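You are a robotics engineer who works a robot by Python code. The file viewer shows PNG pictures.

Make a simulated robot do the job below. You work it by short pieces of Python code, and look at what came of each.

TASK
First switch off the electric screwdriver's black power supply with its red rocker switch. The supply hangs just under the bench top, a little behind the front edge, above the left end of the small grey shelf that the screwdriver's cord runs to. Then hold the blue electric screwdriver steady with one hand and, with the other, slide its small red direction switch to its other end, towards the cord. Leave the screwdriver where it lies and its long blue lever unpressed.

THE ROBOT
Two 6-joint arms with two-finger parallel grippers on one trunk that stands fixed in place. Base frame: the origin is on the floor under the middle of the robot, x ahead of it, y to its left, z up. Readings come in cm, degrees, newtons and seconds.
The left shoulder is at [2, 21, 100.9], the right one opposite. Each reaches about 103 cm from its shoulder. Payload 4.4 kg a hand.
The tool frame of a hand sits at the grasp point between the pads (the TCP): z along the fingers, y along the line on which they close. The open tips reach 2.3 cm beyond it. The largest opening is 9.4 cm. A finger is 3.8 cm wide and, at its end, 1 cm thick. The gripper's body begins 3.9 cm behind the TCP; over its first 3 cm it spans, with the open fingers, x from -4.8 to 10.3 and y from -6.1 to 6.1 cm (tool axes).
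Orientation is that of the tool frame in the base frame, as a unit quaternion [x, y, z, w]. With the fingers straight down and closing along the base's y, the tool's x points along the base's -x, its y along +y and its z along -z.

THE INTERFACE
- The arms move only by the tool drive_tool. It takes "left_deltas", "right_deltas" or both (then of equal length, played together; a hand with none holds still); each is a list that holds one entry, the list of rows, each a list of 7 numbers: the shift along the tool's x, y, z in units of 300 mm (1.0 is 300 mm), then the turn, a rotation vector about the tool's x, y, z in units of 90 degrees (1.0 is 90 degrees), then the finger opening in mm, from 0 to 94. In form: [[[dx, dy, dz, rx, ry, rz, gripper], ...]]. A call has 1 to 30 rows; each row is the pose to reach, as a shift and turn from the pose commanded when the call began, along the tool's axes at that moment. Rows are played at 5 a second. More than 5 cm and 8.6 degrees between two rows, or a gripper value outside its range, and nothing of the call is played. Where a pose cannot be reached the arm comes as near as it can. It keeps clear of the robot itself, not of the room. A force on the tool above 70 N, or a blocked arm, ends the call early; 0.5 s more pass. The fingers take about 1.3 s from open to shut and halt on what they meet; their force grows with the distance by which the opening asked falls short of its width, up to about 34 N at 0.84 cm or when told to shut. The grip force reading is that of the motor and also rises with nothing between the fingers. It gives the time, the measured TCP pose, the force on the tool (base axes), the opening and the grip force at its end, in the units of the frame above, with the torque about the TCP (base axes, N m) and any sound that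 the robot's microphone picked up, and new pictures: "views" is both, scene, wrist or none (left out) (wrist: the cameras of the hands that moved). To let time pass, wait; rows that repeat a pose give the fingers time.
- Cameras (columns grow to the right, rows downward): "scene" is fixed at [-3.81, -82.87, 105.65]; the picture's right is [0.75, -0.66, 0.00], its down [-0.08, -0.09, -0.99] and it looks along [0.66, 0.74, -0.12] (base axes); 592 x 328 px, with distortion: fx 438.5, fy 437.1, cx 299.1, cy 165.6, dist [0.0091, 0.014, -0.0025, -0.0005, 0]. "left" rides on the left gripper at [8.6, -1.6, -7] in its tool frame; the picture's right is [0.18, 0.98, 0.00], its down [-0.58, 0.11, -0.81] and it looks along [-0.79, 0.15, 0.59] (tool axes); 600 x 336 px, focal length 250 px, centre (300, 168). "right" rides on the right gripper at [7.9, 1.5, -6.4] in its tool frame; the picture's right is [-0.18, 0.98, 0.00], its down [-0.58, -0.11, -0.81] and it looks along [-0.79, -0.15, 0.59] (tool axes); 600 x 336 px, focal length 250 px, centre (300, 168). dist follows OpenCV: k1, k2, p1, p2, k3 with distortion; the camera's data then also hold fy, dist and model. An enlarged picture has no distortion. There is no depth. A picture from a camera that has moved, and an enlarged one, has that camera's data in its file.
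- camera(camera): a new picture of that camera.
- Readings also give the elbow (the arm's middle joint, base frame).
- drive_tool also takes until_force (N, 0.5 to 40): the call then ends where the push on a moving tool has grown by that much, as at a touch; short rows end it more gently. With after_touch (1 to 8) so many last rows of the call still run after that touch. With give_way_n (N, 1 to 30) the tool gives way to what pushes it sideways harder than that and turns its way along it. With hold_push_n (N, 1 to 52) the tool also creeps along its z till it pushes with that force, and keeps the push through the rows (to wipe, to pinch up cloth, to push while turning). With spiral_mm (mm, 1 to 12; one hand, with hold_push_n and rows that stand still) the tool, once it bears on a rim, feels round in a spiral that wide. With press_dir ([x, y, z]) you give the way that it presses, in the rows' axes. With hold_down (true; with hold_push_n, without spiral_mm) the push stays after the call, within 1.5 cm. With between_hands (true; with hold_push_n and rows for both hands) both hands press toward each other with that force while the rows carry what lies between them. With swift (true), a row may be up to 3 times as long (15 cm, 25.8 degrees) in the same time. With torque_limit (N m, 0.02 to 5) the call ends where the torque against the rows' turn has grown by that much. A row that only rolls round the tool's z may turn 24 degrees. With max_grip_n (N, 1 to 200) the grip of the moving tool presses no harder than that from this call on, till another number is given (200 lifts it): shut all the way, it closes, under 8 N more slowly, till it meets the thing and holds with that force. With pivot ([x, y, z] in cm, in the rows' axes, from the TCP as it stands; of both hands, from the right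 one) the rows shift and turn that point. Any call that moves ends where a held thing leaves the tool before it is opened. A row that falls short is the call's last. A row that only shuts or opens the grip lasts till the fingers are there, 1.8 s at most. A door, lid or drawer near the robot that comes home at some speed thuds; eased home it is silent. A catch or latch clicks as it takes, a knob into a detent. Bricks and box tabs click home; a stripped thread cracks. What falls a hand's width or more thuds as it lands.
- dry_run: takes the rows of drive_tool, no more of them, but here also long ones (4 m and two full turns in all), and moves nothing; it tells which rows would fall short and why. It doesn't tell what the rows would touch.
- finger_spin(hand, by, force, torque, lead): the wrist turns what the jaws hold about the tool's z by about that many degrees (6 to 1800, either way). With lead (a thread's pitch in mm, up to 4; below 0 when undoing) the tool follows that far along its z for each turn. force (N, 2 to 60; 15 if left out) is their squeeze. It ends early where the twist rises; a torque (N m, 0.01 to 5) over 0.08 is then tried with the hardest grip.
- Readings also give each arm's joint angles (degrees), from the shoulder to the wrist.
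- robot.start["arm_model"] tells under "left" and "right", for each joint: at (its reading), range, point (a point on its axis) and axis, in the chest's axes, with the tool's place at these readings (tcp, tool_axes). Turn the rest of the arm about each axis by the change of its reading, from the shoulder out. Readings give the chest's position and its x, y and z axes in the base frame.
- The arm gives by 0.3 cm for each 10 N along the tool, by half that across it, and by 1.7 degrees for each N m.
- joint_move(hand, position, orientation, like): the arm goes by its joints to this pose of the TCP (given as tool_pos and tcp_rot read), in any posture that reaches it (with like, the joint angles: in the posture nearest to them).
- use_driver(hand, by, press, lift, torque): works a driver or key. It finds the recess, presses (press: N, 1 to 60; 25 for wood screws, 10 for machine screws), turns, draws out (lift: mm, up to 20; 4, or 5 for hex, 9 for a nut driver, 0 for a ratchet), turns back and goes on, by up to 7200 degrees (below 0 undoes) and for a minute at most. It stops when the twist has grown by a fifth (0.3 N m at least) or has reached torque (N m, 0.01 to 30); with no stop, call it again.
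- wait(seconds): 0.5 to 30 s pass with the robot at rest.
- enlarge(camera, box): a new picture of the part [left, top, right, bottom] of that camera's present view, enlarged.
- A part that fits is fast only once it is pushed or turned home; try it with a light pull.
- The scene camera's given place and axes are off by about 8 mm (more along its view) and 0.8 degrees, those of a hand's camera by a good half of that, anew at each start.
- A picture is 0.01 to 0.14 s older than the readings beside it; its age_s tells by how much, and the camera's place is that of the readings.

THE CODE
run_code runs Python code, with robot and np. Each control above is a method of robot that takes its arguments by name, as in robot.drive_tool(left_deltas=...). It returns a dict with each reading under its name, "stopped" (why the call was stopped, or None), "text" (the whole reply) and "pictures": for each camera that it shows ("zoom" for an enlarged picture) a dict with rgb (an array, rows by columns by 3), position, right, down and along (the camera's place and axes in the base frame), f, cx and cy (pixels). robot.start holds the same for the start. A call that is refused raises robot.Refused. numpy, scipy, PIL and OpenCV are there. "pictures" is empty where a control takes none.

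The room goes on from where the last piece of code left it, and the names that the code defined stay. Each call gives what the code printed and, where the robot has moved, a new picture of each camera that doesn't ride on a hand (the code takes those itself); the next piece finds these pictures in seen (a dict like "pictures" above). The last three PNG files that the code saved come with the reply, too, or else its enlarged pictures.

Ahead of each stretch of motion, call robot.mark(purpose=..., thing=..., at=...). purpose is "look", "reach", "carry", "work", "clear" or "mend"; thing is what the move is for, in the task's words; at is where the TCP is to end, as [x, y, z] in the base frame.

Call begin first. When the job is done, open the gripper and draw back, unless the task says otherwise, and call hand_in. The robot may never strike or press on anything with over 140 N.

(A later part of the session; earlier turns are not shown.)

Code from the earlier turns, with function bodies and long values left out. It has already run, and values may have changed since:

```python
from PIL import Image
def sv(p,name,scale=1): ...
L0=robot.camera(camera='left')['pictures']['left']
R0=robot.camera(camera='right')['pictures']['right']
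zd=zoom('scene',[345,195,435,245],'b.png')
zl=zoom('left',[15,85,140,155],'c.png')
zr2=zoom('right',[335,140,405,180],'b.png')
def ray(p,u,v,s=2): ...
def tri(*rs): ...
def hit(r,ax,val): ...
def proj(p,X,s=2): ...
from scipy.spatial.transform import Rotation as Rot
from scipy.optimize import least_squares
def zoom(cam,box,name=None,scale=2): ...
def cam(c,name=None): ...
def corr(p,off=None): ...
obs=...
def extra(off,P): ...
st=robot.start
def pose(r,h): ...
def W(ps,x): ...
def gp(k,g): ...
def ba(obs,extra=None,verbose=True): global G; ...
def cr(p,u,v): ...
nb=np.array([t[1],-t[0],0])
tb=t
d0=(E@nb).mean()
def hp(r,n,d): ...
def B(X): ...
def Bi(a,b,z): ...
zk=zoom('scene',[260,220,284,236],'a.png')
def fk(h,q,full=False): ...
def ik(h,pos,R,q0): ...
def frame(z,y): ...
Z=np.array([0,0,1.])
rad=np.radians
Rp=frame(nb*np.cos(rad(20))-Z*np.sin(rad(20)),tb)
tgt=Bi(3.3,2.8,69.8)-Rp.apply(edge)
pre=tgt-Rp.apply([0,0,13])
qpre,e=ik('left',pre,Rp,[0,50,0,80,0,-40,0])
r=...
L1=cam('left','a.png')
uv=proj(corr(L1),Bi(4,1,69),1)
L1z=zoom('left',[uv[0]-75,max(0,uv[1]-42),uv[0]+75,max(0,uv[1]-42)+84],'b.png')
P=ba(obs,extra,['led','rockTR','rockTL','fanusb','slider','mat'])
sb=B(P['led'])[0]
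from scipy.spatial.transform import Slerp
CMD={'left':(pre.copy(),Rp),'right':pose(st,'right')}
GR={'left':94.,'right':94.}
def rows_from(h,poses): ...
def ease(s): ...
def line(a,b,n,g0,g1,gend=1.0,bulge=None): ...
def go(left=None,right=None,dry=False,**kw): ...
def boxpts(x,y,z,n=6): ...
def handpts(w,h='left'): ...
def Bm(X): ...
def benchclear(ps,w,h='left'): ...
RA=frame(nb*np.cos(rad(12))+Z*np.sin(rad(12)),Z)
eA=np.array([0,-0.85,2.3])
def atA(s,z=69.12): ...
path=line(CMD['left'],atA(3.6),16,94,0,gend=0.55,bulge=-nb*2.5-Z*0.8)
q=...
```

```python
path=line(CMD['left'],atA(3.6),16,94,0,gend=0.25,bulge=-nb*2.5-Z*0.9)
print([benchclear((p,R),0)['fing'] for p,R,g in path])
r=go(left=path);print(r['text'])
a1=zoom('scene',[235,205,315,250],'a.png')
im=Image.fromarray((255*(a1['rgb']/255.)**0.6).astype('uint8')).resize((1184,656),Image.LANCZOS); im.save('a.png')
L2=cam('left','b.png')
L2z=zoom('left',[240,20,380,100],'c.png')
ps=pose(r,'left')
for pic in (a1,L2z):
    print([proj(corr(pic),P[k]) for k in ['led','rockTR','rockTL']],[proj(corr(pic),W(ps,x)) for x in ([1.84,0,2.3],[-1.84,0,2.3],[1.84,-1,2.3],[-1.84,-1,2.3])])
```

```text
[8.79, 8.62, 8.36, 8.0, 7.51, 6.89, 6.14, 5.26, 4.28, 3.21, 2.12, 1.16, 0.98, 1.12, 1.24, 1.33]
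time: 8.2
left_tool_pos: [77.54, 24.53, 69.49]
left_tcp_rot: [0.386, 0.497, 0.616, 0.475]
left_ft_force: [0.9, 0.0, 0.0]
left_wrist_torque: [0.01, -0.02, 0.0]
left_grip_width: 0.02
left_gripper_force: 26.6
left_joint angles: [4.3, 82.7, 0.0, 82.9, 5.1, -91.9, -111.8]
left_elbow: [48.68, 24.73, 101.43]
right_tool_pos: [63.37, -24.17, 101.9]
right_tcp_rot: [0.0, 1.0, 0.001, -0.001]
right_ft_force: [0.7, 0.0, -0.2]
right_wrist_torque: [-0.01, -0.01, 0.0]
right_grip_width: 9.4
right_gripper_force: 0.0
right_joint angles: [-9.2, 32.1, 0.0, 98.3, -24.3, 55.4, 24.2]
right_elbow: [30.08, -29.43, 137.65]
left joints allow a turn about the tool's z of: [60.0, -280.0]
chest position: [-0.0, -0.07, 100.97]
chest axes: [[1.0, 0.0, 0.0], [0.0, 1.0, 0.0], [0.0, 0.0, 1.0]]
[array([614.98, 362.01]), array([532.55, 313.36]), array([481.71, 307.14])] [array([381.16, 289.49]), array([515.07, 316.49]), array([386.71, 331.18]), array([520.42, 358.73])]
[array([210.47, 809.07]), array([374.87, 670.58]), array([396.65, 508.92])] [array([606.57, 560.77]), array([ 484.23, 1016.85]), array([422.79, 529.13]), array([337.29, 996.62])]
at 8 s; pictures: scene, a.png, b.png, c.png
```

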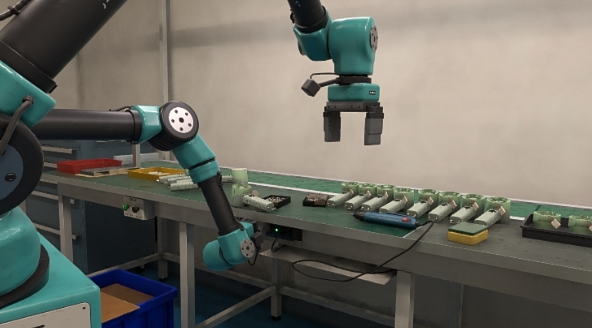

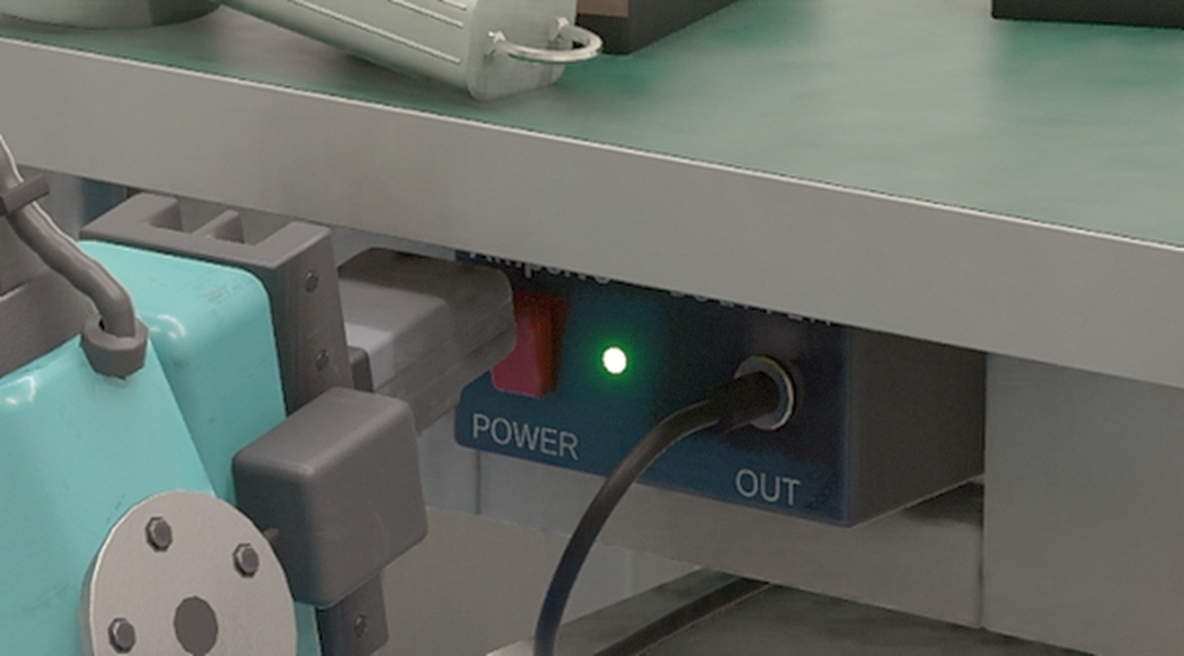

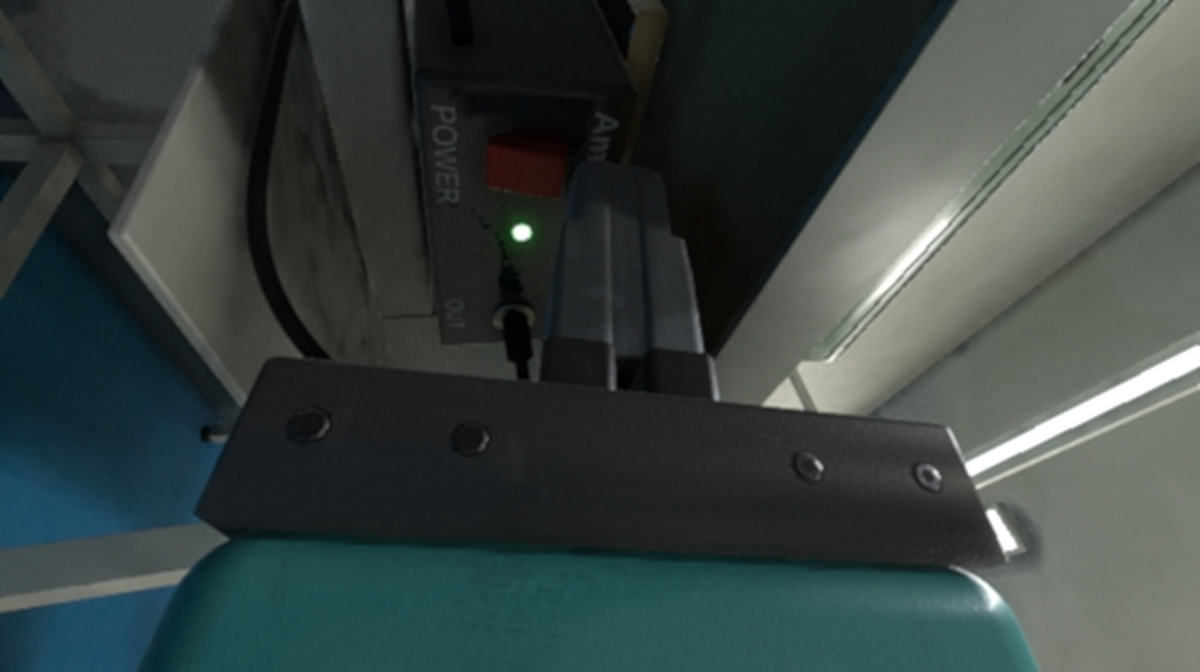

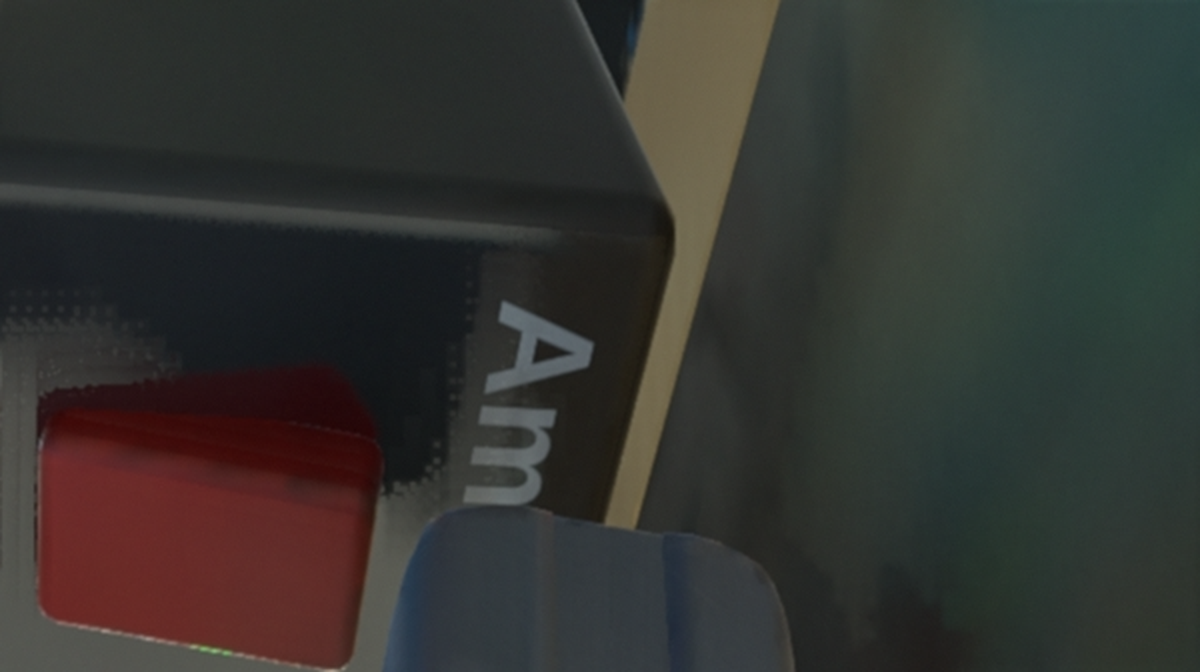

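```python
robot.mark(purpose='work',thing="red rocker switch of the power supply",at=[float(v) for v in atA(6.05,68.96)[0]])
ss=[(4.05,69.05),(4.5,68.98),(4.9,68.96),(5.2,68.96),(5.42,68.96),(5.6,68.96),(5.77,68.96),(5.92,68.96),(6.05,68.96)]
path=[(*atA(s,z),0) for s,z in ss]
r=go(left=path,until_force=12);print(r['text']);print(B(W(pose(r,'left'),eA)))
a1=zoom('scene',[235,205,315,250],'a.png')
L3=cam('left','b.png')
```

```text
time: 10.6
left_tool_pos: [79.63, 25.17, 69.44]
left_tcp_rot: [0.385, 0.497, 0.616, 0.475]
left_ft_force: [-3.1, -0.3, 3.9]
left_wrist_torque: [0.0, -0.11, -0.04]
left_grip_width: 0.02
left_gripper_force: 26.2
left_joint angles: [4.6, 83.6, 0.0, 78.5, 4.7, -88.5, -111.9]
left_elbow: [48.68, 24.93, 100.71]
right_tool_pos: [63.36, -24.19, 101.9]
right_tcp_rot: [0.0, 1.0, 0.001, -0.001]
right_ft_force: [-0.2, -0.1, -0.3]
right_wrist_torque: [-0.01, -0.01, 0.02]
right_grip_width: 9.4
right_gripper_force: 0.1
right_joint angles: [-9.2, 32.1, 0.0, 98.3, -24.3, 55.4, 24.2]
right_elbow: [30.08, -29.43, 137.65]
left joints allow a turn about the tool's z of: [60.0, -280.0]
chest position: [-0.01, -0.07, 100.97]
chest axes: [[1.0, -0.0001, 0.0001], [0.0001, 1.0, 0.0], [-0.0001, 0.0, 1.0]]
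heard: click
stopped in row 9 (left hand): the force on the tool changed by as much as was asked; the commanded pose now lies on the row's line, as far along as the tool got
[ 5.63  4.67 69.09]
at 11 s; pictures: scene, a.png, b.png
```

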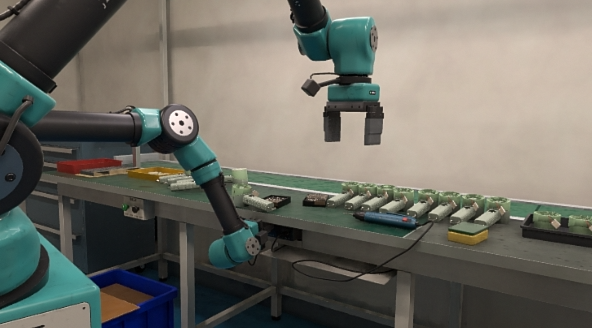

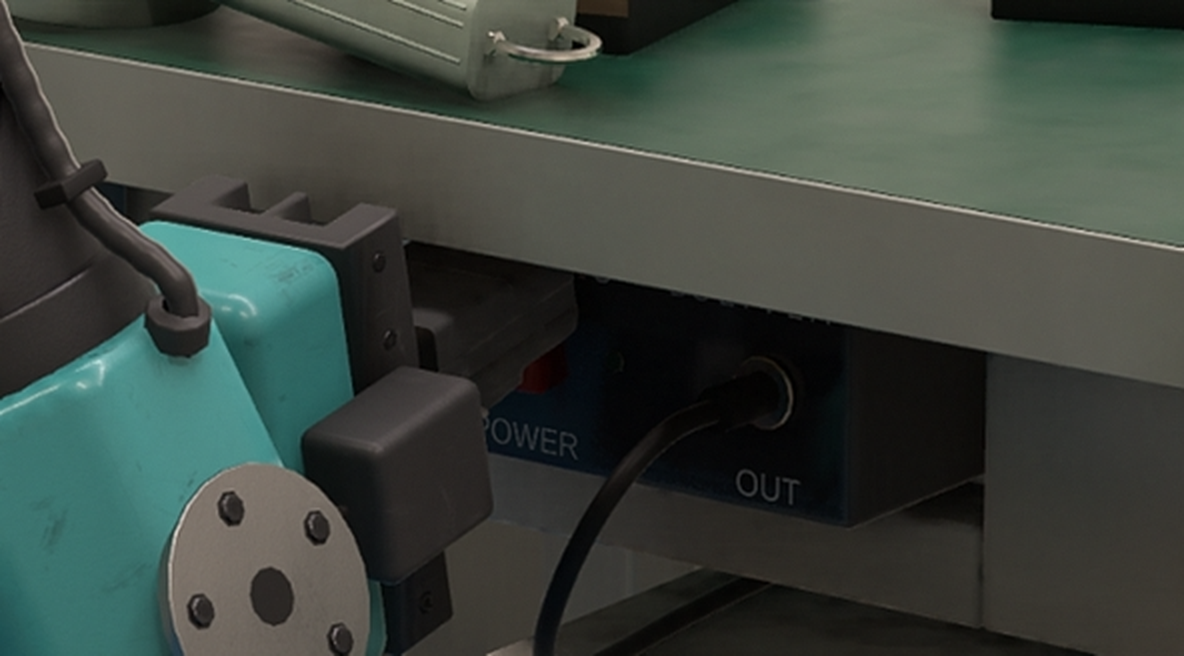

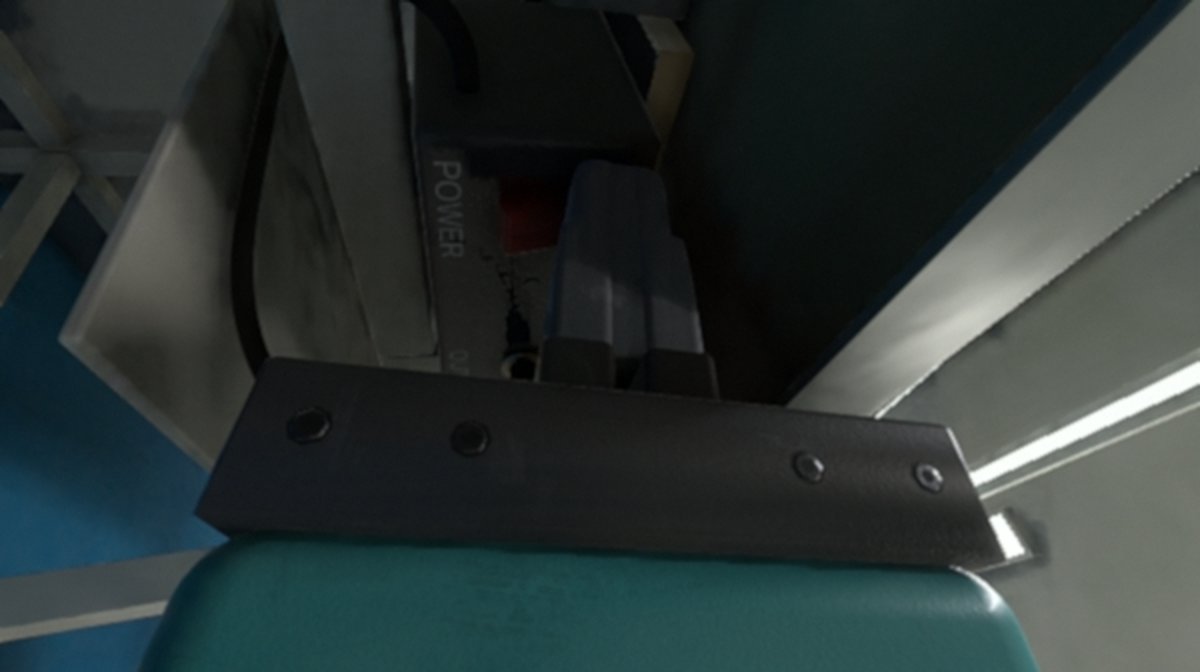

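```python
rL=r
CMD['left']=(atA(5.7,68.98)[0],RA)
sil=[(zl,300,261),(zl,450,254),(zl,640,249),(zl,260,406),(zl,450,402),(zl,640,396),(zd,430,231),(zd,700,271),(zd,880,298),(zd,430,383),(zd,880,455),(zr2,400,187),(zr2,600,127),(zr2,820,70),(zr2,430,436),(zr2,650,388),(zr2,880,328)]
def axl(x):
    a=Bi(x[0],-20,x[1]);b=Bi(x[2],-42,x[3]);u=(b-a)/np.linalg.norm(b-a);return a,u
def ld(rr,a,u):
    o,d=rr;n=np.cross(d,u);n/=np.linalg.norm(n)
    s=np.linalg.lstsq(np.c_[u,-d],o-a,rcond=None)[0][0]
    return abs((o-a)@n),s
def f(x):
    a,u=axl(x);out=[]
    for o in sil:
        d,s=ld(cr(*o),a,u);out.append(d-x[4]-x[5]*(s-15))
    for k in('tip','bitbase'): out+=list(np.cross(P[k]-a,u))
    return out
s=least_squares(f,[8.7,76.6,8,76.8,1.7,0]);print(s.x,np.array(s.fun));A0,U=axl(s.x)
for k in ['tip','bitbase','screw2','levertip','screw1','slider']:
    d=P[k]-A0;rr=d-U*(d@U);print(k,B(P[k]),'s',round(d@U,2),'rad',round(np.linalg.norm(rr),2),'ang',np.degrees(np.arctan2(-rr@nb,rr[2])).round(1))
for o in [(zd,160,216),(zd,150,314),(zd,205,219),(zd,190,323),(zd,220,211),(zd,200,337),(zd,283,218),(zd,265,350),(zd,295,216),(zd,275,355),(zd,340,218),(zd,400,227),(zl,800,251),(zl,890,250),(zl,850,383),(zl,940,372),(zl,900,256),(zl,985,263),(zl,1005,350),(zd,935,322),(zd,935,448)]:
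    print(o[1:],np.round(ld(cr(*o),A0,U),2))
a=zoom('scene',[348,205,378,225],'a.png');b=zoom('scene',[394,210,424,230],'b.png');zd1,zd2=a,b
zr3=zoom('right',[350,148,385,168],'c.png')
```

```text
[ 8.64 76.64  8.24 76.81  1.57 -0.  ] [-0.02  0.01 -0.03 -0.03  0.   -0.01 -0.01 -0.   -0.    0.02  0.02 -0.01
  0.03 -0.02 -0.04  0.05  0.04 -0.06 -0.01 -0.05  0.06  0.02  0.08]
tip [  8.69 -20.06  76.57] s 0.06 rad 0.08 ang -139.9
bitbase [  8.5  -23.42  76.73] s 3.42 rad 0.1 ang 52.0
screw2 [  6.95 -32.32  77.31] s 12.35 rad 1.57 ang 68.6
levertip [ 10.04 -32.87  78.32] s 12.86 rad 2.28 ang -45.9
screw1 [  6.93 -37.35  77.3 ] s 17.39 rad 1.49 ang 69.5
slider [  7.05 -39.32  78.06] s 19.36 rad 1.78 ang 44.4
(160, 216) [1.04 4.44]
(150, 314) [1.1  4.53]
(205, 219) [1.12 5.52]
(190, 323) [1.16 5.51]
(220, 211) [1.34 5.85]
(200, 337) [1.42 5.8 ]
(283, 218) [1.39 7.36]
(265, 350) [1.48 7.37]
(295, 216) [1.47 7.63]
(275, 355) [1.55 7.62]
(340, 218) [1.57 8.69]
(400, 227) [ 1.57 10.09]
(800, 251) [1.4  8.19]
(890, 250) [1.35 6.21]
(850, 383) [1.44 7.68]
(940, 372) [1.26 5.63]
(900, 256) [1.22 6.02]
(985, 263) [1.02 4.19]
(1005, 350) [0.84 4.11]
(935, 322) [ 1.24 21.9 ]
(935, 448) [ 1.26 22.23]
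at 11 s; pictures: a.png, b.png, c.png
```

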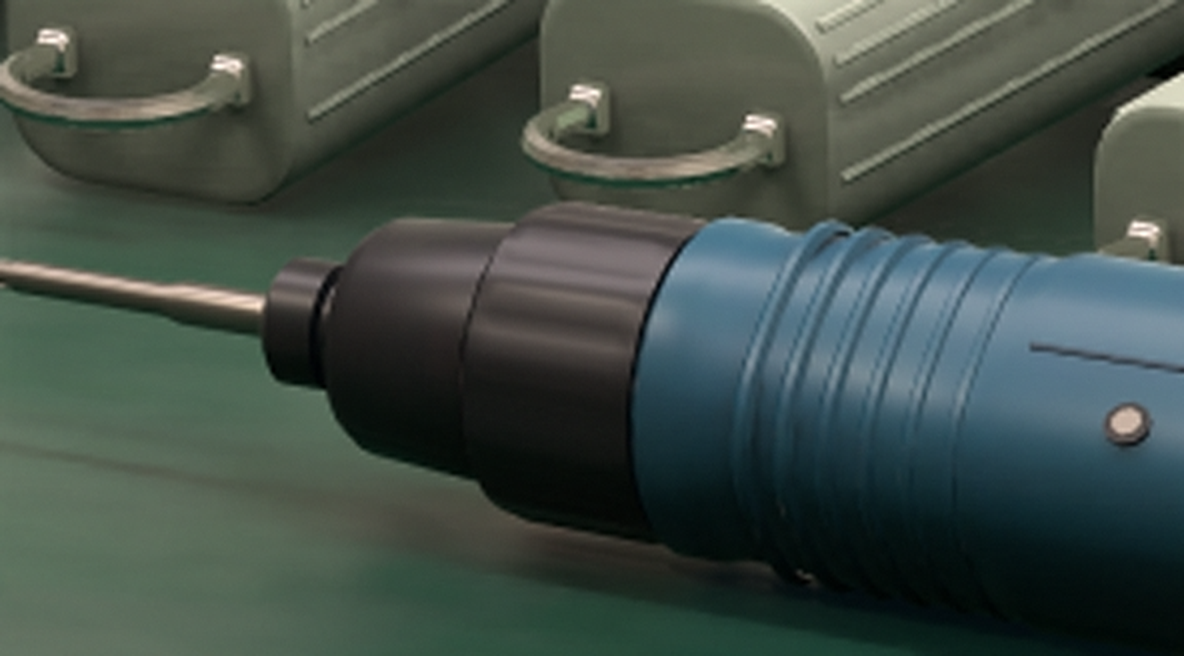

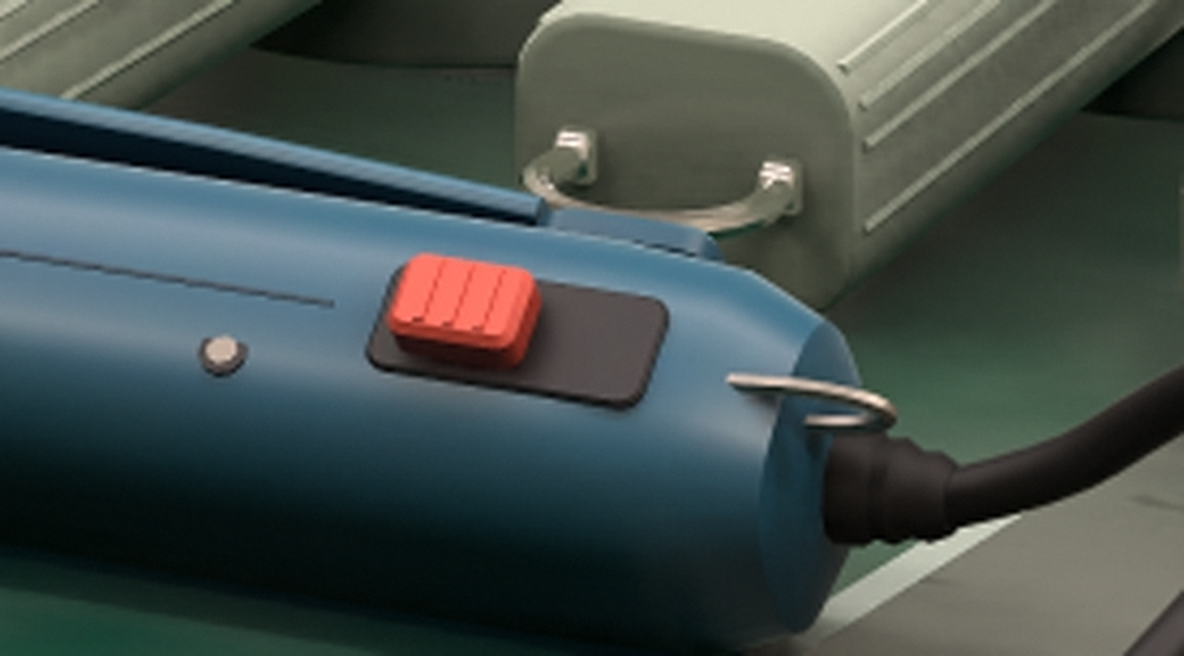

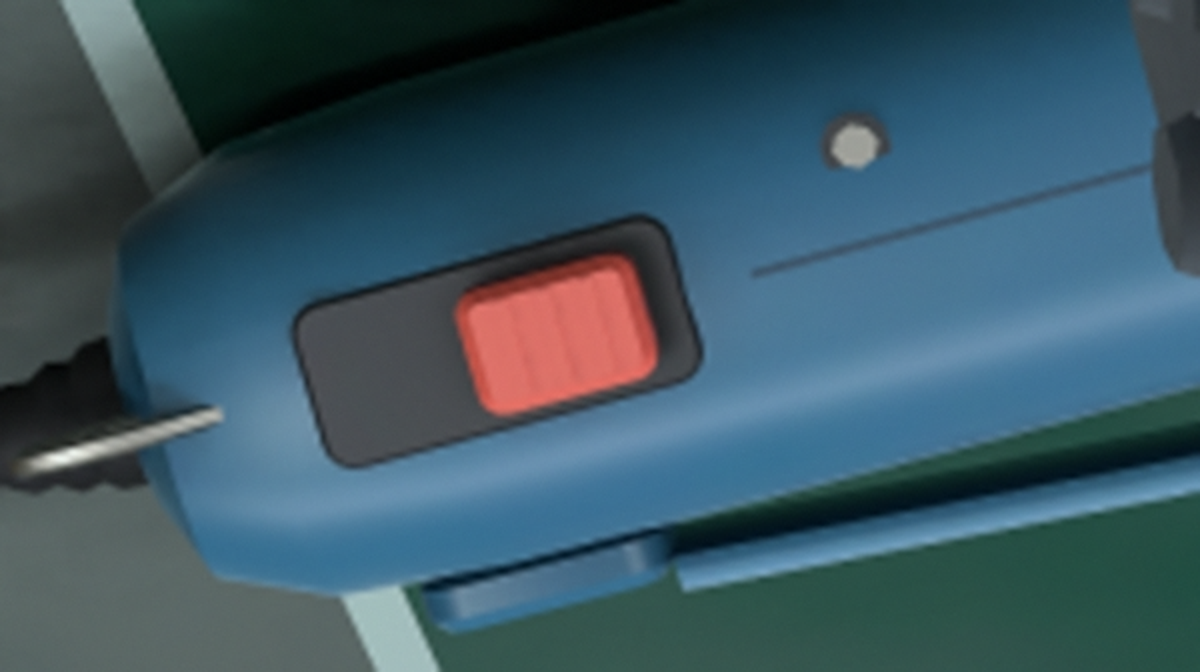

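```python
N=np.cross(U,Z); N/=np.linalg.norm(N); N*=np.sign(N@nb); V=np.cross(N,U); V*=np.sign(V[2])
print(U,N,V)
SH=np.array([2,20.96,100.9])
for e in [2,8,12,16,20,25,30,35,40]:
    q=np.array([0,70,0,e,0,0,0.]);print(e,round(np.linalg.norm(fk('left',q,True)[2][5]-SH),2),end='; ')
print()
def gripL(s0,r_,a_,dl):
    dn=N*np.sin(rad(r_))-V*np.cos(rad(r_)); y=N*np.cos(rad(r_))+V*np.sin(rad(r_))
    R=frame(dn*np.cos(rad(a_))+U*np.sin(rad(a_)),y)
    return A0+U*s0+dn*dl-R.apply([1.84,0,2.3]),R
for s0 in [5.5,6.5,7.3]:
  for r_ in [15,20,25,30,35]:
    dl=(1.6-0.1-2.57*np.sin(rad(r_)))/np.cos(rad(r_))
    print(s0,r_,round(dl,2),[ (a_,round(float(np.linalg.norm(W(gripL(s0,r_,a_,dl),[0,0,-17.7])-SH)),1)) for a_ in [0,10,15,20,25,30,35,45]])
```

```text
[ 0.23 -0.97  0.01] [ 0.97  0.23 -0.  ] [-0.    0.01  1.  ]
2 84.23; 8 84.47; 12 84.51; 16 84.44; 20 84.27; 25 83.92; 30 83.41; 35 82.75; 40 81.93; 
5.5 15 0.86 [(0, 90.0), (10, 88.3), (15, 87.5), (20, 86.9), (25, 86.3), (30, 85.9), (35, 85.5), (45, 85.1)]
5.5 20 0.66 [(0, 88.6), (10, 86.9), (15, 86.1), (20, 85.5), (25, 84.9), (30, 84.5), (35, 84.2), (45, 83.9)]
5.5 25 0.46 [(0, 87.2), (10, 85.5), (15, 84.7), (20, 84.1), (25, 83.6), (30, 83.2), (35, 82.9), (45, 82.8)]
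5.5 30 0.25 [(0, 85.9), (10, 84.1), (15, 83.4), (20, 82.8), (25, 82.3), (30, 81.9), (35, 81.7), (45, 81.7)]
5.5 35 0.03 [(0, 84.7), (10, 82.8), (15, 82.1), (20, 81.5), (25, 81.0), (30, 80.7), (35, 80.5), (45, 80.6)]
6.5 15 0.86 [(0, 90.5), (10, 88.8), (15, 88.0), (20, 87.3), (25, 86.8), (30, 86.3), (35, 85.9), (45, 85.5)]
6.5 20 0.66 [(0, 89.1), (10, 87.3), (15, 86.6), (20, 85.9), (25, 85.4), (30, 84.9), (35, 84.6), (45, 84.3)]
6.5 25 0.46 [(0, 87.8), (10, 86.0), (15, 85.2), (20, 84.6), (25, 84.0), (30, 83.6), (35, 83.3), (45, 83.2)]
6.5 30 0.25 [(0, 86.5), (10, 84.6), (15, 83.9), (20, 83.2), (25, 82.7), (30, 82.3), (35, 82.1), (45, 82.1)]
6.5 35 0.03 [(0, 85.2), (10, 83.3), (15, 82.6), (20, 82.0), (25, 81.5), (30, 81.1), (35, 80.9), (45, 81.0)]
7.3 15 0.86 [(0, 90.9), (10, 89.2), (15, 88.4), (20, 87.7), (25, 87.1), (30, 86.6), (35, 86.2), (45, 85.8)]
7.3 20 0.66 [(0, 89.5), (10, 87.7), (15, 87.0), (20, 86.3), (25, 85.7), (30, 85.3), (35, 84.9), (45, 84.6)]
7.3 25 0.46 [(0, 88.2), (10, 86.4), (15, 85.6), (20, 84.9), (25, 84.4), (30, 84.0), (35, 83.7), (45, 83.5)]
7.3 30 0.25 [(0, 86.9), (10, 85.0), (15, 84.3), (20, 83.6), (25, 83.1), (30, 82.7), (35, 82.5), (45, 82.4)]
7.3 35 0.03 [(0, 85.6), (10, 83.8), (15, 83.0), (20, 82.4), (25, 81.9), (30, 81.5), (35, 81.3), (45, 81.3)]
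at 11 s; pictures: none, as the robot has not moved
```

```python
from scipy.interpolate import CubicSpline, PchipInterpolator
GL=gripL(7.3,29,24,0.3)
preL=(W(GL,[0,0,-4.5]),GL[1])
S=-N*np.sin(rad(44))+V*np.cos(rad(44))   # slider's outward normal
RR=frame(-S,-U)
def atR(s,h): return (A0+U*s+S*(h+2.3),RR)   # s: hand centre, h: tip height over the axis
preR=atR(19.6,7.0)
p0=CMD['left'][0]
wp=np.array([B(p0),[-1.0,4.7,69.2],[-5.5,4.2,70.2],[-8,1.0,75.5],[-7.3,-8,81.5],[-2.5,-19,83.6],B(preL[0])])
tt=np.array([0,3,6,10,14,19,25])
cs=PchipInterpolator(tt,wp)
sl=Slerp([0,1],Rot.concatenate([RA,GL[1]]))
pathL=[]
for i in range(1,26):
    s_=np.clip((i-4)/20,0,1)
    pathL.append((Bi(*cs(i)),sl(ease(s_)),float(np.interp(i,[12,17],[0,44]))))
pathR=[(*CMD['right'],94.)]*5+line(CMD['right'],preR,20,94,22,gend=.7)
q=np.array(rL['left_joint angles']);qr=np.array(rL['right_joint angles'])
def boxd(b,lo,hi): return np.linalg.norm(np.maximum(np.maximum(np.array(lo)-b,b-np.array(hi)),0),axis=1).min()
from scipy.spatial.distance import cdist
for (p,R,g),(p2,R2,g2_) in zip(pathL,pathR):
    q,e=ik('left',p,R,q);qr,e2=ik('right',p2,R2,qr)
    X=W((p,R),np.vstack(list(handpts(g/10).values())));X2=W((p2,R2),np.vstack(list(handpts(g2_/10,'right').values())))
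    print(B(p),q.round(0),round(e+e2,2),min(benchclear((p,R),g/10).values()),'fan',round(boxd(Bm(X),[1,-1,75],[9,18,83]),1),'cord',round(boxd(Bm(X),[-9,-50,58],[3,-10,66]),1),'hands',round(cdist(X,X2).min(),1),qr.round(0))
print(ik('left',*GL,q),benchclear(GL,3.14),ik('right',*atR(19.4,1.6),qr),benchclear(atR(19.4,1.6),2.2,'right'))
print(cdist(W(GL,np.vstack(list(handpts(3.14).values()))),W(atR(19.4,1.6),np.vstack(list(handpts(2.2,'right').values())))).min())
go(left=pathL+[(*GL,44)],right=pathR+[(*atR(19.4,1.6),22)],dry=True);
```

```text
[ 1.87  4.7  69.24] [   5.   83.    0.   81.    5.  -91. -112.] 0.0 1.56 fan 4.3 cord 9.7 hands 44.7 [ -9.  32.   0.  98. -24.  56.  24.]
[ 0.45  4.7  69.2 ] [   4.   83.    0.   84.    5.  -93. -111.] 0.0 1.6 fan 4.3 cord 9.7 hands 44.5 [ -9.  32.   0.  98. -24.  56.  24.]
[-1.   4.7 69.2] [   4.   82.    0.   86.    5.  -95. -111.] 0.0 1.6 fan 4.3 cord 9.8 hands 44.3 [ -9.  32.   0.  98. -24.  56.  24.]
[-2.62  4.63 69.34] [   4.   82.    0.   89.    5.  -98. -111.] 0.0 1.57 fan 4.5 cord 9.8 hands 43.9 [ -9.  32.   0.  98. -24.  56.  24.]
[-4.26  4.45 69.71] [   3.   81.    0.   93.    6.  -98. -110.] 0.0 2.44 fan 5.0 cord 9.7 hands 43.1 [ -9.  32.   0.  98. -24.  56.  24.]
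[-5.5  4.2 70.2] [   2.   79.    0.   97.    7.  -97. -110.] 0.0 3.39 fan 5.6 cord 9.6 hands 42.0 [ -9.  33.   0.  98. -25.  54.  24.]
[-6.4   3.77 71.06] [   1.   77.    0.  100.    8.  -95. -109.] 0.0 4.09 fan 5.8 cord 9.6 hands 40.6 [ -9.  34.   0.  98. -26.  52.  24.]
[-7.2   3.06 72.41] [  -0.   74.    0.  103.   10.  -92. -108.] 0.0 4.78 fan 6.0 cord 9.9 hands 38.8 [ -9.  35.   0.  97. -27.  49.  24.]
[-7.78  2.11 73.98] [  -2.   71.    0.  106.   12.  -88. -108.] 0.0 5.29 fan 6.3 cord 10.4 hands 36.8 [ -8.  36.   0.  97. -28.  47.  24.]
[-8.   1.  75.5] [  -4.   69.    0.  108.   13.  -83. -107.] 0.0 5.51 fan 6.4 cord 10.8 hands 34.8 [ -8.  37.   0.  96. -29.  44.  25.]
[-7.94 -0.65 77.1 ] [  -6.   66.    0.  108.   16.  -77. -107.] 0.0 5.66 fan 6.3 cord 11.0 hands 32.6 [ -8.  39.   0.  96. -31.  41.  25.]
[-7.79 -2.98 78.87] [  -8.   63.    0.  107.   19.  -69. -107.] 0.0 5.98 fan 6.1 cord 11.5 hands 29.9 [ -7.  40.   0.  95. -33.  37.  26.]
[-7.57 -5.56 80.45] [ -11.   61.    0.  106.   22.  -61. -108.] 0.0 6.41 fan 6.4 cord 12.6 hands 27.3 [ -7.  42.   0.  94. -35.  34.  27.]
[-7.3 -8.  81.5] [ -13.   60.    0.  103.   26.  -53. -110.] 0.0 6.72 fan 7.5 cord 13.0 hands 24.6 [ -7.  44.   0.  93. -38.  31.  28.]
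[ -6.79 -10.32  82.15] [ -14.   60.    0.  100.   29.  -45. -112.] 0.0 6.71 fan 9.0 cord 12.8 hands 22.1 [ -6.  46.   0.  92. -41.  27.  30.]
[ -5.93 -12.73  82.72] [ -15.   60.    0.   95.   35.  -37. -117.] 0.0 6.46 fan 9.7 cord 12.9 hands 19.6 [ -5.  48.   0.  91. -45.  24.  32.]
[ -4.84 -15.08  83.18] [ -16.   60.    0.   89.   43.  -28. -124.] 0.0 6.07 fan 8.3 cord 12.9 hands 17.1 [ -5.  49.   0.  90. -49.  20.  36.]
[ -3.66 -17.22  83.49] [ -15.   61.    0.   81.   57.  -20. -139.] 0.0 5.62 fan 7.4 cord 13.2 hands 14.8 [ -4.  51.   0.  89. -56.  17.  40.]
[ -2.5 -19.   83.6] [ -13.   62.    0.   74.   83.  -13. -166.] 0.0 5.17 fan 7.1 cord 13.3 hands 12.9 [ -3.  53.   0.  88. -64.  14.  47.]
[ -1.37 -20.52  83.59] [ -12.   64.    0.   71.   90.  -11. -172.] 1.28 4.74 fan 7.4 cord 13.3 hands 11.2 [ -2.  55.   0.  87. -74.  11.  55.]
[ -0.16 -21.94  83.54] [ -13.   65.    0.   69.   91.  -10. -172.] 2.79 4.41 fan 8.0 cord 13.3 hands 9.8 [ -0.  57.   0.  86. -87.   9.  66.]
[  1.11 -23.25  83.44] [ -13.   67.    0.   66.   92.   -8. -172.] 4.21 4.23 fan 8.7 cord 13.3 hands 8.6 [  1.  59.   0.  84. -99.   7.  76.]
[  2.45 -24.4   83.25] [ -12.   69.    0.   63.   93.   -7. -172.] 5.52 4.08 fan 9.3 cord 13.1 hands 7.5 [   3.   60.    0.   81. -111.    6.   86.]
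[  3.84 -25.36  82.95] [ -12.   70.    0.   60.   94.   -6. -172.] 6.69 3.82 fan 9.8 cord 12.9 hands 6.7 [   4.   62.    0.   78. -121.    5.   95.]
[  5.3  -26.11  82.51] [ -12.   72.    0.   57.   93.   -6. -172.] 7.26 3.39 fan 10.3 cord 12.5 hands 6.0 [   4.   63.    0.   76. -129.    4.  102.]
(array([ -11.87,   77.84,    0.  ,   50.06,   93.1 ,   -6.02, -172.  ]), np.float64(7.947149939975789)) {'fing': 0.11, 'rail': 3.77, 'teal': 4.98, 'box': 7.04, 'cam': 2.78, 'wrist': 8.02} (array([  1.63,  71.2 ,   0.  ,  66.18, -94.89,   4.74,  70.07]), np.float64(5.86979770333159e-13)) {'fing': 1.56, 'rail': 5.47, 'teal': 6.61, 'box': 9.21, 'cam': 5.59, 'wrist': 10.05}
3.8487555071154484
left hand would fall short: row 20, 21, 22, 23, 24, 25, 26 (row 20: joint 6 at its end (1 is at the shoulder); short by 1.4 cm and 3.0 degrees; another posture of the arm reaches the last pose)
at 11 s; pictures: scene
```

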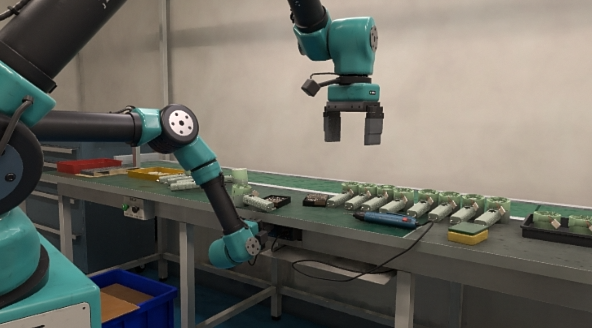

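```python
qG,e=ik('left',*GL,[-12,80,0,40,0,30,-80]);print(qG,e)
qP,e=ik('left',*preL,qG);print(qP,e)
def mkR(ang):
    S2=-N*np.sin(rad(ang))+V*np.cos(rad(ang)); R=frame(-S2,-U)
    lat=S*1.75-S2*(S@S2)*1.75
    return lambda s,h:(A0+U*s+S2*(h+2.3)+lat,R)
for ang in [24,27,30,33]:
    f=mkR(ang);print(ang,ik('right',*f(19.4,6.5),[0,60,0,70,-20,20,20])[0],ik('right',*f(19.4,1.6),[0,60,0,70,-20,20,20])[0])
# left: Cartesian retreat, then joint-space spline
q=np.array(rL['left_joint angles']);qs=[]
for p,R,g in pathL[:13]:
    q,e=ik('left',p,R,q);qs.append(q)
qmid=np.array([-15.5,60.5,0,78,12,-12,-93])
js=PchipInterpolator([9,10,11,18,25],[qs[8],qs[9],qs[10],qmid,qP])
pathL2=pathL[:11]+[(*fk('left',js(i)),pathL[i-1][2]) for i in range(12,25)]+[(*preL,44.)]
atR=mkR(29);preR=atR(19.8,6.5)
pathR=[(*CMD['right'],94.)]*5+line(CMD['right'],preR,20,94,22,gend=.7)
q=np.array(rL['left_joint angles']);qr=np.array(rL['right_joint angles']);pp=CMD['left']
for i,((p,R,g),(p2,R2,g2_)) in enumerate(zip(pathL2,pathR)):
    q,e=ik('left',p,R,q);qr,e2=ik('right',p2,R2,qr)
    X=W((p,R),np.vstack(list(handpts(g/10).values())));X2=W((p2,R2),np.vstack(list(handpts(g2_/10,'right').values())))
    print(B(p),round(np.linalg.norm(p-pp[0]),1),round(np.degrees((R*pp[1].inv()).magnitude()),1),q.round(0),round(e+e2,2),min(benchclear((p,R),g/10).values()),'fan',round(boxd(Bm(X),[1,-1,75],[9,18,83]),1),'hands',round(cdist(X,X2).min(),1),qr.round(0));pp=(p,R)
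go(left=pathL2+[(*GL,44)],right=pathR+[(*atR(19.4,1.6),22)],dry=True);
```

```text
[-16.75  86.05   0.    34.93 -16.96  29.33 -59.26] 1.5387729173030354e-11
[-17.04  76.32   0.    52.5  -22.83  22.02 -52.58] 9.32751257648113e-14
24 [ -5.97  73.33   0.    43.28 -23.45  43.15   2.77] [ -5.16  84.37   0.    24.52 -20.38  50.04  -2.15]
27 [ -5.66  70.98   0.    49.72 -25.67  36.32   5.28] [ -4.9   80.21   0.    34.88 -22.42  41.17   0.66]
30 [ -5.28  69.12   0.    55.25 -28.66  29.93   8.38] [ -4.62  77.78   0.    41.46 -24.55  34.27   3.11]
33 [ -4.8   67.59   0.    60.35 -33.14  23.71  12.8 ] [ -4.29  75.98   0.    46.78 -27.31  27.98   6.  ]
[ 1.87  4.7  69.24] 1.4 0.0 [   5.   83.    0.   81.    5.  -91. -112.] 0.0 1.56 fan 4.3 hands 44.7 [ -9.  32.   0.  98. -24.  56.  24.]
[ 0.45  4.7  69.2 ] 1.4 0.0 [   4.   83.    0.   84.    5.  -93. -111.] 0.0 1.6 fan 4.3 hands 44.5 [ -9.  32.   0.  98. -24.  56.  24.]
[-1.   4.7 69.2] 1.4 0.0 [   4.   82.    0.   86.    5.  -95. -111.] 0.0 1.6 fan 4.3 hands 44.3 [ -9.  32.   0.  98. -24.  56.  24.]
[-2.62  4.63 69.34] 1.6 0.0 [   4.   82.    0.   89.    5.  -98. -111.] 0.0 1.57 fan 4.5 hands 43.9 [ -9.  32.   0.  98. -24.  56.  24.]
[-4.26  4.45 69.71] 1.7 2.2 [   3.   81.    0.   93.    6.  -98. -110.] 0.0 2.44 fan 5.0 hands 43.1 [ -9.  32.   0.  98. -24.  56.  24.]
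[-5.5  4.2 70.2] 1.4 2.7 [   2.   79.    0.   97.    7.  -97. -110.] 0.0 3.39 fan 5.6 hands 42.1 [ -9.  33.   0.  97. -24.  54.  24.]
[-6.4   3.77 71.06] 1.3 3.2 [   1.   77.    0.  100.    8.  -95. -109.] 0.0 4.09 fan 5.8 hands 40.7 [ -9.  34.   0.  97. -25.  53.  24.]
[-7.2   3.06 72.41] 1.7 3.6 [  -0.   74.    0.  103.   10.  -92. -108.] 0.0 4.78 fan 6.0 hands 38.8 [ -9.  36.   0.  96. -26.  52.  23.]
[-7.78  2.11 73.98] 1.9 3.9 [  -2.   71.    0.  106.   12.  -88. -108.] 0.0 5.29 fan 6.3 hands 36.8 [ -9.  37.   0.  94. -26.  50.  23.]
[-8.   1.  75.5] 1.9 4.2 [  -4.   69.    0.  108.   13.  -83. -107.] 0.0 5.51 fan 6.4 hands 34.9 [ -8.  39.   0.  93. -27.  49.  23.]
[-7.94 -0.65 77.1 ] 2.3 4.4 [  -6.   66.    0.  108.   16.  -77. -107.] 0.0 5.66 fan 6.3 hands 32.7 [ -8.  40.   0.  91. -28.  47.  22.]
[-7.54 -3.32 77.58] 2.7 6.2 [  -8.   65.    0.  107.   16.  -68. -106.] 0.0 5.31 fan 5.8 hands 30.5 [ -8.  42.   0.  89. -28.  45.  22.]
[-6.28 -6.45 78.6 ] 3.5 6.2 [  -9.   63.    0.  104.   15.  -59. -105.] 0.0 4.4 fan 5.9 hands 27.9 [ -8.  44.   0.  87. -29.  43.  21.]
[-4.52 -9.81 80.26] 4.1 6.1 [ -11.   62.    0.   99.   15.  -49. -103.] 0.0 3.6 fan 7.6 hands 24.5 [ -7.  46.   0.  85. -30.  41.  21.]
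[ -2.6  -13.11  82.52] 4.4 5.8 [ -13.   62.    0.   94.   14.  -38. -101.] 0.0 4.17 fan 4.9 hands 21.2 [ -7.  49.   0.  83. -30.  40.  20.]
[ -0.79 -16.04  85.15] 4.3 5.3 [-14.  61.   0.  88.  14. -28. -99.] 0.0 6.14 fan 3.2 hands 18.1 [ -7.  51.   0.  80. -31.  38.  19.]
[  0.73 -18.34  87.79] 3.8 4.7 [-15.  61.   0.  83.  13. -19. -96.] 0.0 8.38 fan 4.9 hands 15.2 [ -7.  53.   0.  78. -31.  37.  18.]
[  1.88 -19.85  89.92] 2.9 3.9 [-16.  61.   0.  78.  12. -12. -93.] 0.0 10.24 fan 6.5 hands 13.2 [ -6.  55.   0.  75. -31.  35.  17.]
[  2.71 -21.    91.18] 1.9 3.5 [-16.  61.   0.  74.  10.  -6. -90.] 0.0 11.41 fan 7.8 hands 11.8 [ -6.  58.   0.  72. -31.  34.  16.]
[  3.32 -22.17  91.51] 1.4 3.6 [-16.  62.   0.  70.   7.   0. -85.] 0.0 11.89 fan 8.8 hands 10.6 [ -6.  60.   0.  68. -31.  33.  14.]
[  3.8  -23.25  90.98] 1.3 3.7 [-16.  64.   0.  67.   3.   6. -80.] 0.0 11.6 fan 9.4 hands 9.3 [ -6.  62.   0.  65. -30.  33.  13.]
[  4.21 -24.19  89.68] 1.7 3.9 [-17.  66.   0.  63.  -3.  11. -74.] 0.0 10.34 fan 9.7 hands 8.5 [ -5.  64.   0.  62. -30.  32.  11.]
[  4.59 -24.96  87.73] 2.1 4.1 [-17.  69.   0.  59.  -9.  15. -67.] 0.0 8.46 fan 9.8 hands 7.6 [ -5.  66.   0.  59. -29.  32.  10.]
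[  4.96 -25.59  85.29] 2.5 4.2 [-17.  73.   0.  56. -16.  19. -60.] 0.0 6.09 fan 9.9 hands 6.7 [ -5.  68.   0.  56. -28.  32.   8.]
[  5.3  -26.11  82.51] 2.9 4.2 [-17.  76.   0.  52. -23.  22. -53.] 0.0 3.39 fan 10.3 hands 6.2 [ -5.  70.   0.  53. -27.  32.   7.]
left hand would fall short: row 26 (row 26: the arm would meet the other arm; short by 2.8 cm and 0.0 degrees; another posture of the arm reaches the last pose)
right hand would fall short: row 26 (row 26: the arm would meet the other arm; short by 2.1 cm and 0.0 degrees; another posture of the arm reaches the last pose)
at 11 s; pictures: scene
```

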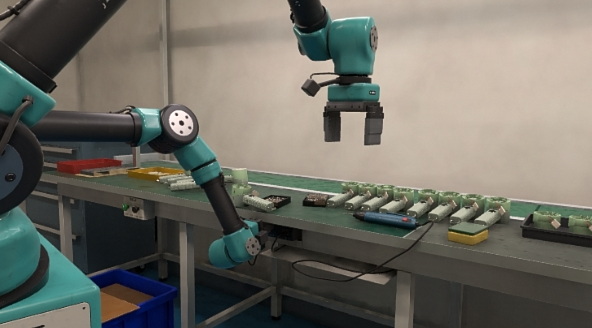

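```python
def arm_for(pos,wr,q0):
    s=least_squares(lambda x:fk('left',[x[0],x[1],0,x[2],*wr])[0]-pos,[q0[0],q0[1],q0[3]])
    return np.array([s.x[0],s.x[1],0,s.x[2],*wr])
ws=PchipInterpolator([9,10,11,18,25],[qs[8][4:],qs[9][4:],qs[10][4:],[-2,-20,-80],qP[4:]])
pathL2=pathL[:11];q=qs[10]
for i in range(12,25):
    q=arm_for(pathL[i-1][0],ws(i),q);pathL2.append((*fk('left',q),pathL[i-1][2]))
pathL2.append((*preL,44.))
for w in [4,5,6]:
    preR=atR(18.45+w/2,6.5)
    pathR=[(*CMD['right'],94.)]*5+line(CMD['right'],preR,20,94,w*10,gend=.7)
    print(w);go(left=pathL2+[(*GL,44)],right=pathR+[(*atR(18.45+w/2,1.5),w*10)],dry=True)
q=np.array(rL['left_joint angles']);qr=np.array(rL['right_joint angles']);pp=CMD['left']
for i,((p,R,g),(p2,R2,g2_)) in enumerate(zip(pathL2,pathR)):
    q,e=ik('left',p,R,q);qr,e2=ik('right',p2,R2,qr)
    X=W((p,R),np.vstack(list(handpts(g/10).values())));X2=W((p2,R2),np.vstack(list(handpts(g2_/10,'right').values())))
    print(B(p),round(np.linalg.norm(p-pp[0]),1),round(np.degrees((R*pp[1].inv()).magnitude()),1),q.round(0),round(e+e2,2),min(benchclear((p,R),g/10).values()),'fan',round(boxd(Bm(X),[1,-1,75],[9,18,83]),1),'hands',round(cdist(X,X2).min(),1));pp=(p,R)
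```

```text
4
left hand would fall short: row 26 (row 26: the arm would meet the other arm; short by 1.3 cm and 0.0 degrees; another posture of the arm reaches the last pose)
right hand would fall short: row 26 (row 26: the arm would meet the other arm; short by 0.5 cm and 0.0 degrees; another posture of the arm reaches the last pose)
5
left hand would fall short: row 26 (row 26: the arm would meet the other arm; short by 0.3 cm and 0.0 degrees; another posture of the arm reaches the last pose)
6
every row is in reach
[ 1.87  4.7  69.24] 1.4 0.0 [   5.   83.    0.   81.    5.  -91. -112.] 0.0 1.56 fan 4.3 hands 44.7
[ 0.45  4.7  69.2 ] 1.4 0.0 [   4.   83.    0.   84.    5.  -93. -111.] 0.0 1.6 fan 4.3 hands 44.5
[-1.   4.7 69.2] 1.4 0.0 [   4.   82.    0.   86.    5.  -95. -111.] 0.0 1.6 fan 4.3 hands 44.3
[-2.62  4.63 69.34] 1.6 0.0 [   4.   82.    0.   89.    5.  -98. -111.] 0.0 1.57 fan 4.5 hands 43.9
[-4.26  4.45 69.71] 1.7 2.2 [   3.   81.    0.   93.    6.  -98. -110.] 0.0 2.44 fan 5.0 hands 43.1
[-5.5  4.2 70.2] 1.4 2.7 [   2.   79.    0.   97.    7.  -97. -110.] 0.0 3.39 fan 5.6 hands 42.0
[-6.4   3.77 71.06] 1.3 3.2 [   1.   77.    0.  100.    8.  -95. -109.] 0.0 4.09 fan 5.8 hands 40.5
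[-7.2   3.06 72.41] 1.7 3.6 [  -0.   74.    0.  103.   10.  -92. -108.] 0.0 4.78 fan 6.0 hands 38.6
[-7.78  2.11 73.98] 1.9 3.9 [  -2.   71.    0.  106.   12.  -88. -108.] 0.0 5.29 fan 6.3 hands 36.6
[-8.   1.  75.5] 1.9 4.2 [  -4.   69.    0.  108.   13.  -83. -107.] 0.0 5.51 fan 6.4 hands 34.6
[-7.94 -0.65 77.1 ] 2.3 4.4 [  -6.   66.    0.  108.   16.  -77. -107.] 0.0 5.66 fan 6.3 hands 32.3
[-7.79 -2.98 78.87] 2.9 5.9 [  -8.   63.    0.  108.   15.  -69. -106.] 0.0 5.91 fan 6.0 hands 30.2
[-7.57 -5.56 80.45] 3.0 6.9 [  -9.   61.    0.  108.   13.  -61. -103.] 0.0 6.28 fan 6.4 hands 27.7
[-7.3 -8.  81.5] 2.7 7.3 [-11.  59.   0. 107.  11. -53. -99.] 0.0 6.57 fan 7.7 hands 25.3
[ -6.79 -10.32  82.15] 2.5 7.1 [-11.  58.   0. 104.   8. -44. -94.] 0.0 6.6 fan 8.7 hands 23.3
[ -5.93 -12.73  82.72] 2.6 6.3 [-12.  58.   0. 101.   4. -35. -89.] 0.0 6.41 fan 7.2 hands 21.1
[ -4.84 -15.08  83.18] 2.6 5.3 [-13.  59.   0.  97.   1. -27. -84.] 0.0 6.07 fan 5.6 hands 19.1
[ -3.66 -17.22  83.49] 2.5 4.3 [-14.  60.   0.  92.  -2. -20. -80.] 0.0 5.62 fan 5.0 hands 17.1
[ -2.5 -19.   83.6] 2.1 3.7 [-14.  62.   0.  87.  -5. -13. -76.] 0.0 5.15 fan 5.2 hands 15.3
[ -1.37 -20.52  83.59] 1.9 3.4 [-15.  63.   0.  82.  -8.  -7. -72.] 0.0 4.71 fan 5.5 hands 13.7
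[ -0.16 -21.94  83.54] 1.9 3.1 [-15.  65.   0.  77. -11.  -0. -68.] 0.0 4.36 fan 6.3 hands 12.3
[  1.11 -23.25  83.44] 1.8 2.9 [-16.  67.   0.  71. -14.   6. -64.] 0.0 4.17 fan 7.3 hands 11.0
[  2.45 -24.4   83.25] 1.8 2.8 [-16.  70.   0.  66. -17.  11. -60.] 0.0 4.03 fan 8.4 hands 9.7
[  3.84 -25.36  82.95] 1.7 2.8 [-17.  73.   0.  59. -20.  17. -57.] 0.0 3.78 fan 9.4 hands 8.6
[  5.3  -26.11  82.51] 1.7 3.0 [-17.  76.   0.  52. -23.  22. -53.] 0.0 3.39 fan 10.3 hands 7.8
at 11 s; pictures: scene
```

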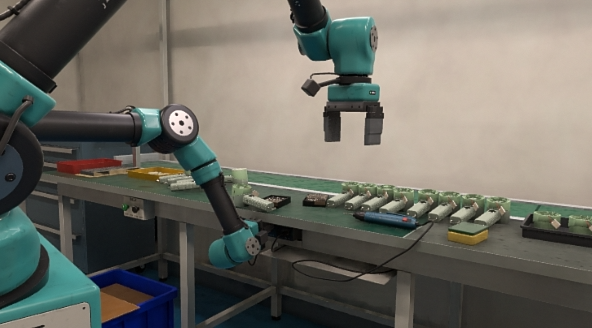

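```python
robot.mark(purpose='reach',thing="blue electric screwdriver",at=[float(v) for v in GL[0]])
r=go(left=pathL2,right=pathR);print(r['text'])
for h in('left','right'):
    ps=pose(r,h);print(h,ps[0]-CMD[h][0],np.degrees((ps[1]*CMD[h][1].inv()).as_rotvec()))
rP=r
a2=zoom('scene',[255,160,435,260],'a.png')
L4=cam('left','b.png');R4=cam('right','c.png')
```

```text
time: 16.2
left_tool_pos: [89.41, -4.04, 82.52]
left_tcp_rot: [0.627, 0.711, 0.064, 0.312]
left_ft_force: [-0.3, -0.1, 0.1]
left_wrist_torque: [0.0, -0.01, 0.01]
left_grip_width: 4.39
left_gripper_force: 0.0
left_joint angles: [-17.0, 76.4, 0.0, 52.0, -22.3, 22.4, -53.2]
left_elbow: [46.47, 10.55, 112.25]
right_tool_pos: [91.36, -19.36, 84.38]
right_tcp_rot: [-0.115, 0.961, 0.025, 0.251]
right_ft_force: [-0.3, 0.1, -0.6]
right_wrist_torque: [0.02, 0.0, -0.01]
right_grip_width: 5.95
right_gripper_force: 0.0
right_joint angles: [-4.2, 69.9, 0.0, 51.3, -25.5, 33.2, 3.7]
right_elbow: [47.17, -22.04, 113.67]
left joints allow a turn about the tool's z of: [120.0, -220.0]
right joints allow a turn about the tool's z of: [170.0, -170.0]
chest position: [-0.0, -0.07, 100.97]
chest axes: [[1.0, 0.0, 0.0], [0.0, 1.0, 0.0], [0.0, 0.0, 1.0]]
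left [0.12 0.07 0.01] [-0.02  0.17  0.03]
right [-0.04 -0.11  0.1 ] [-0.04 -0.23  0.2 ]
at 16 s; pictures: scene, a.png, b.png, c.png
```

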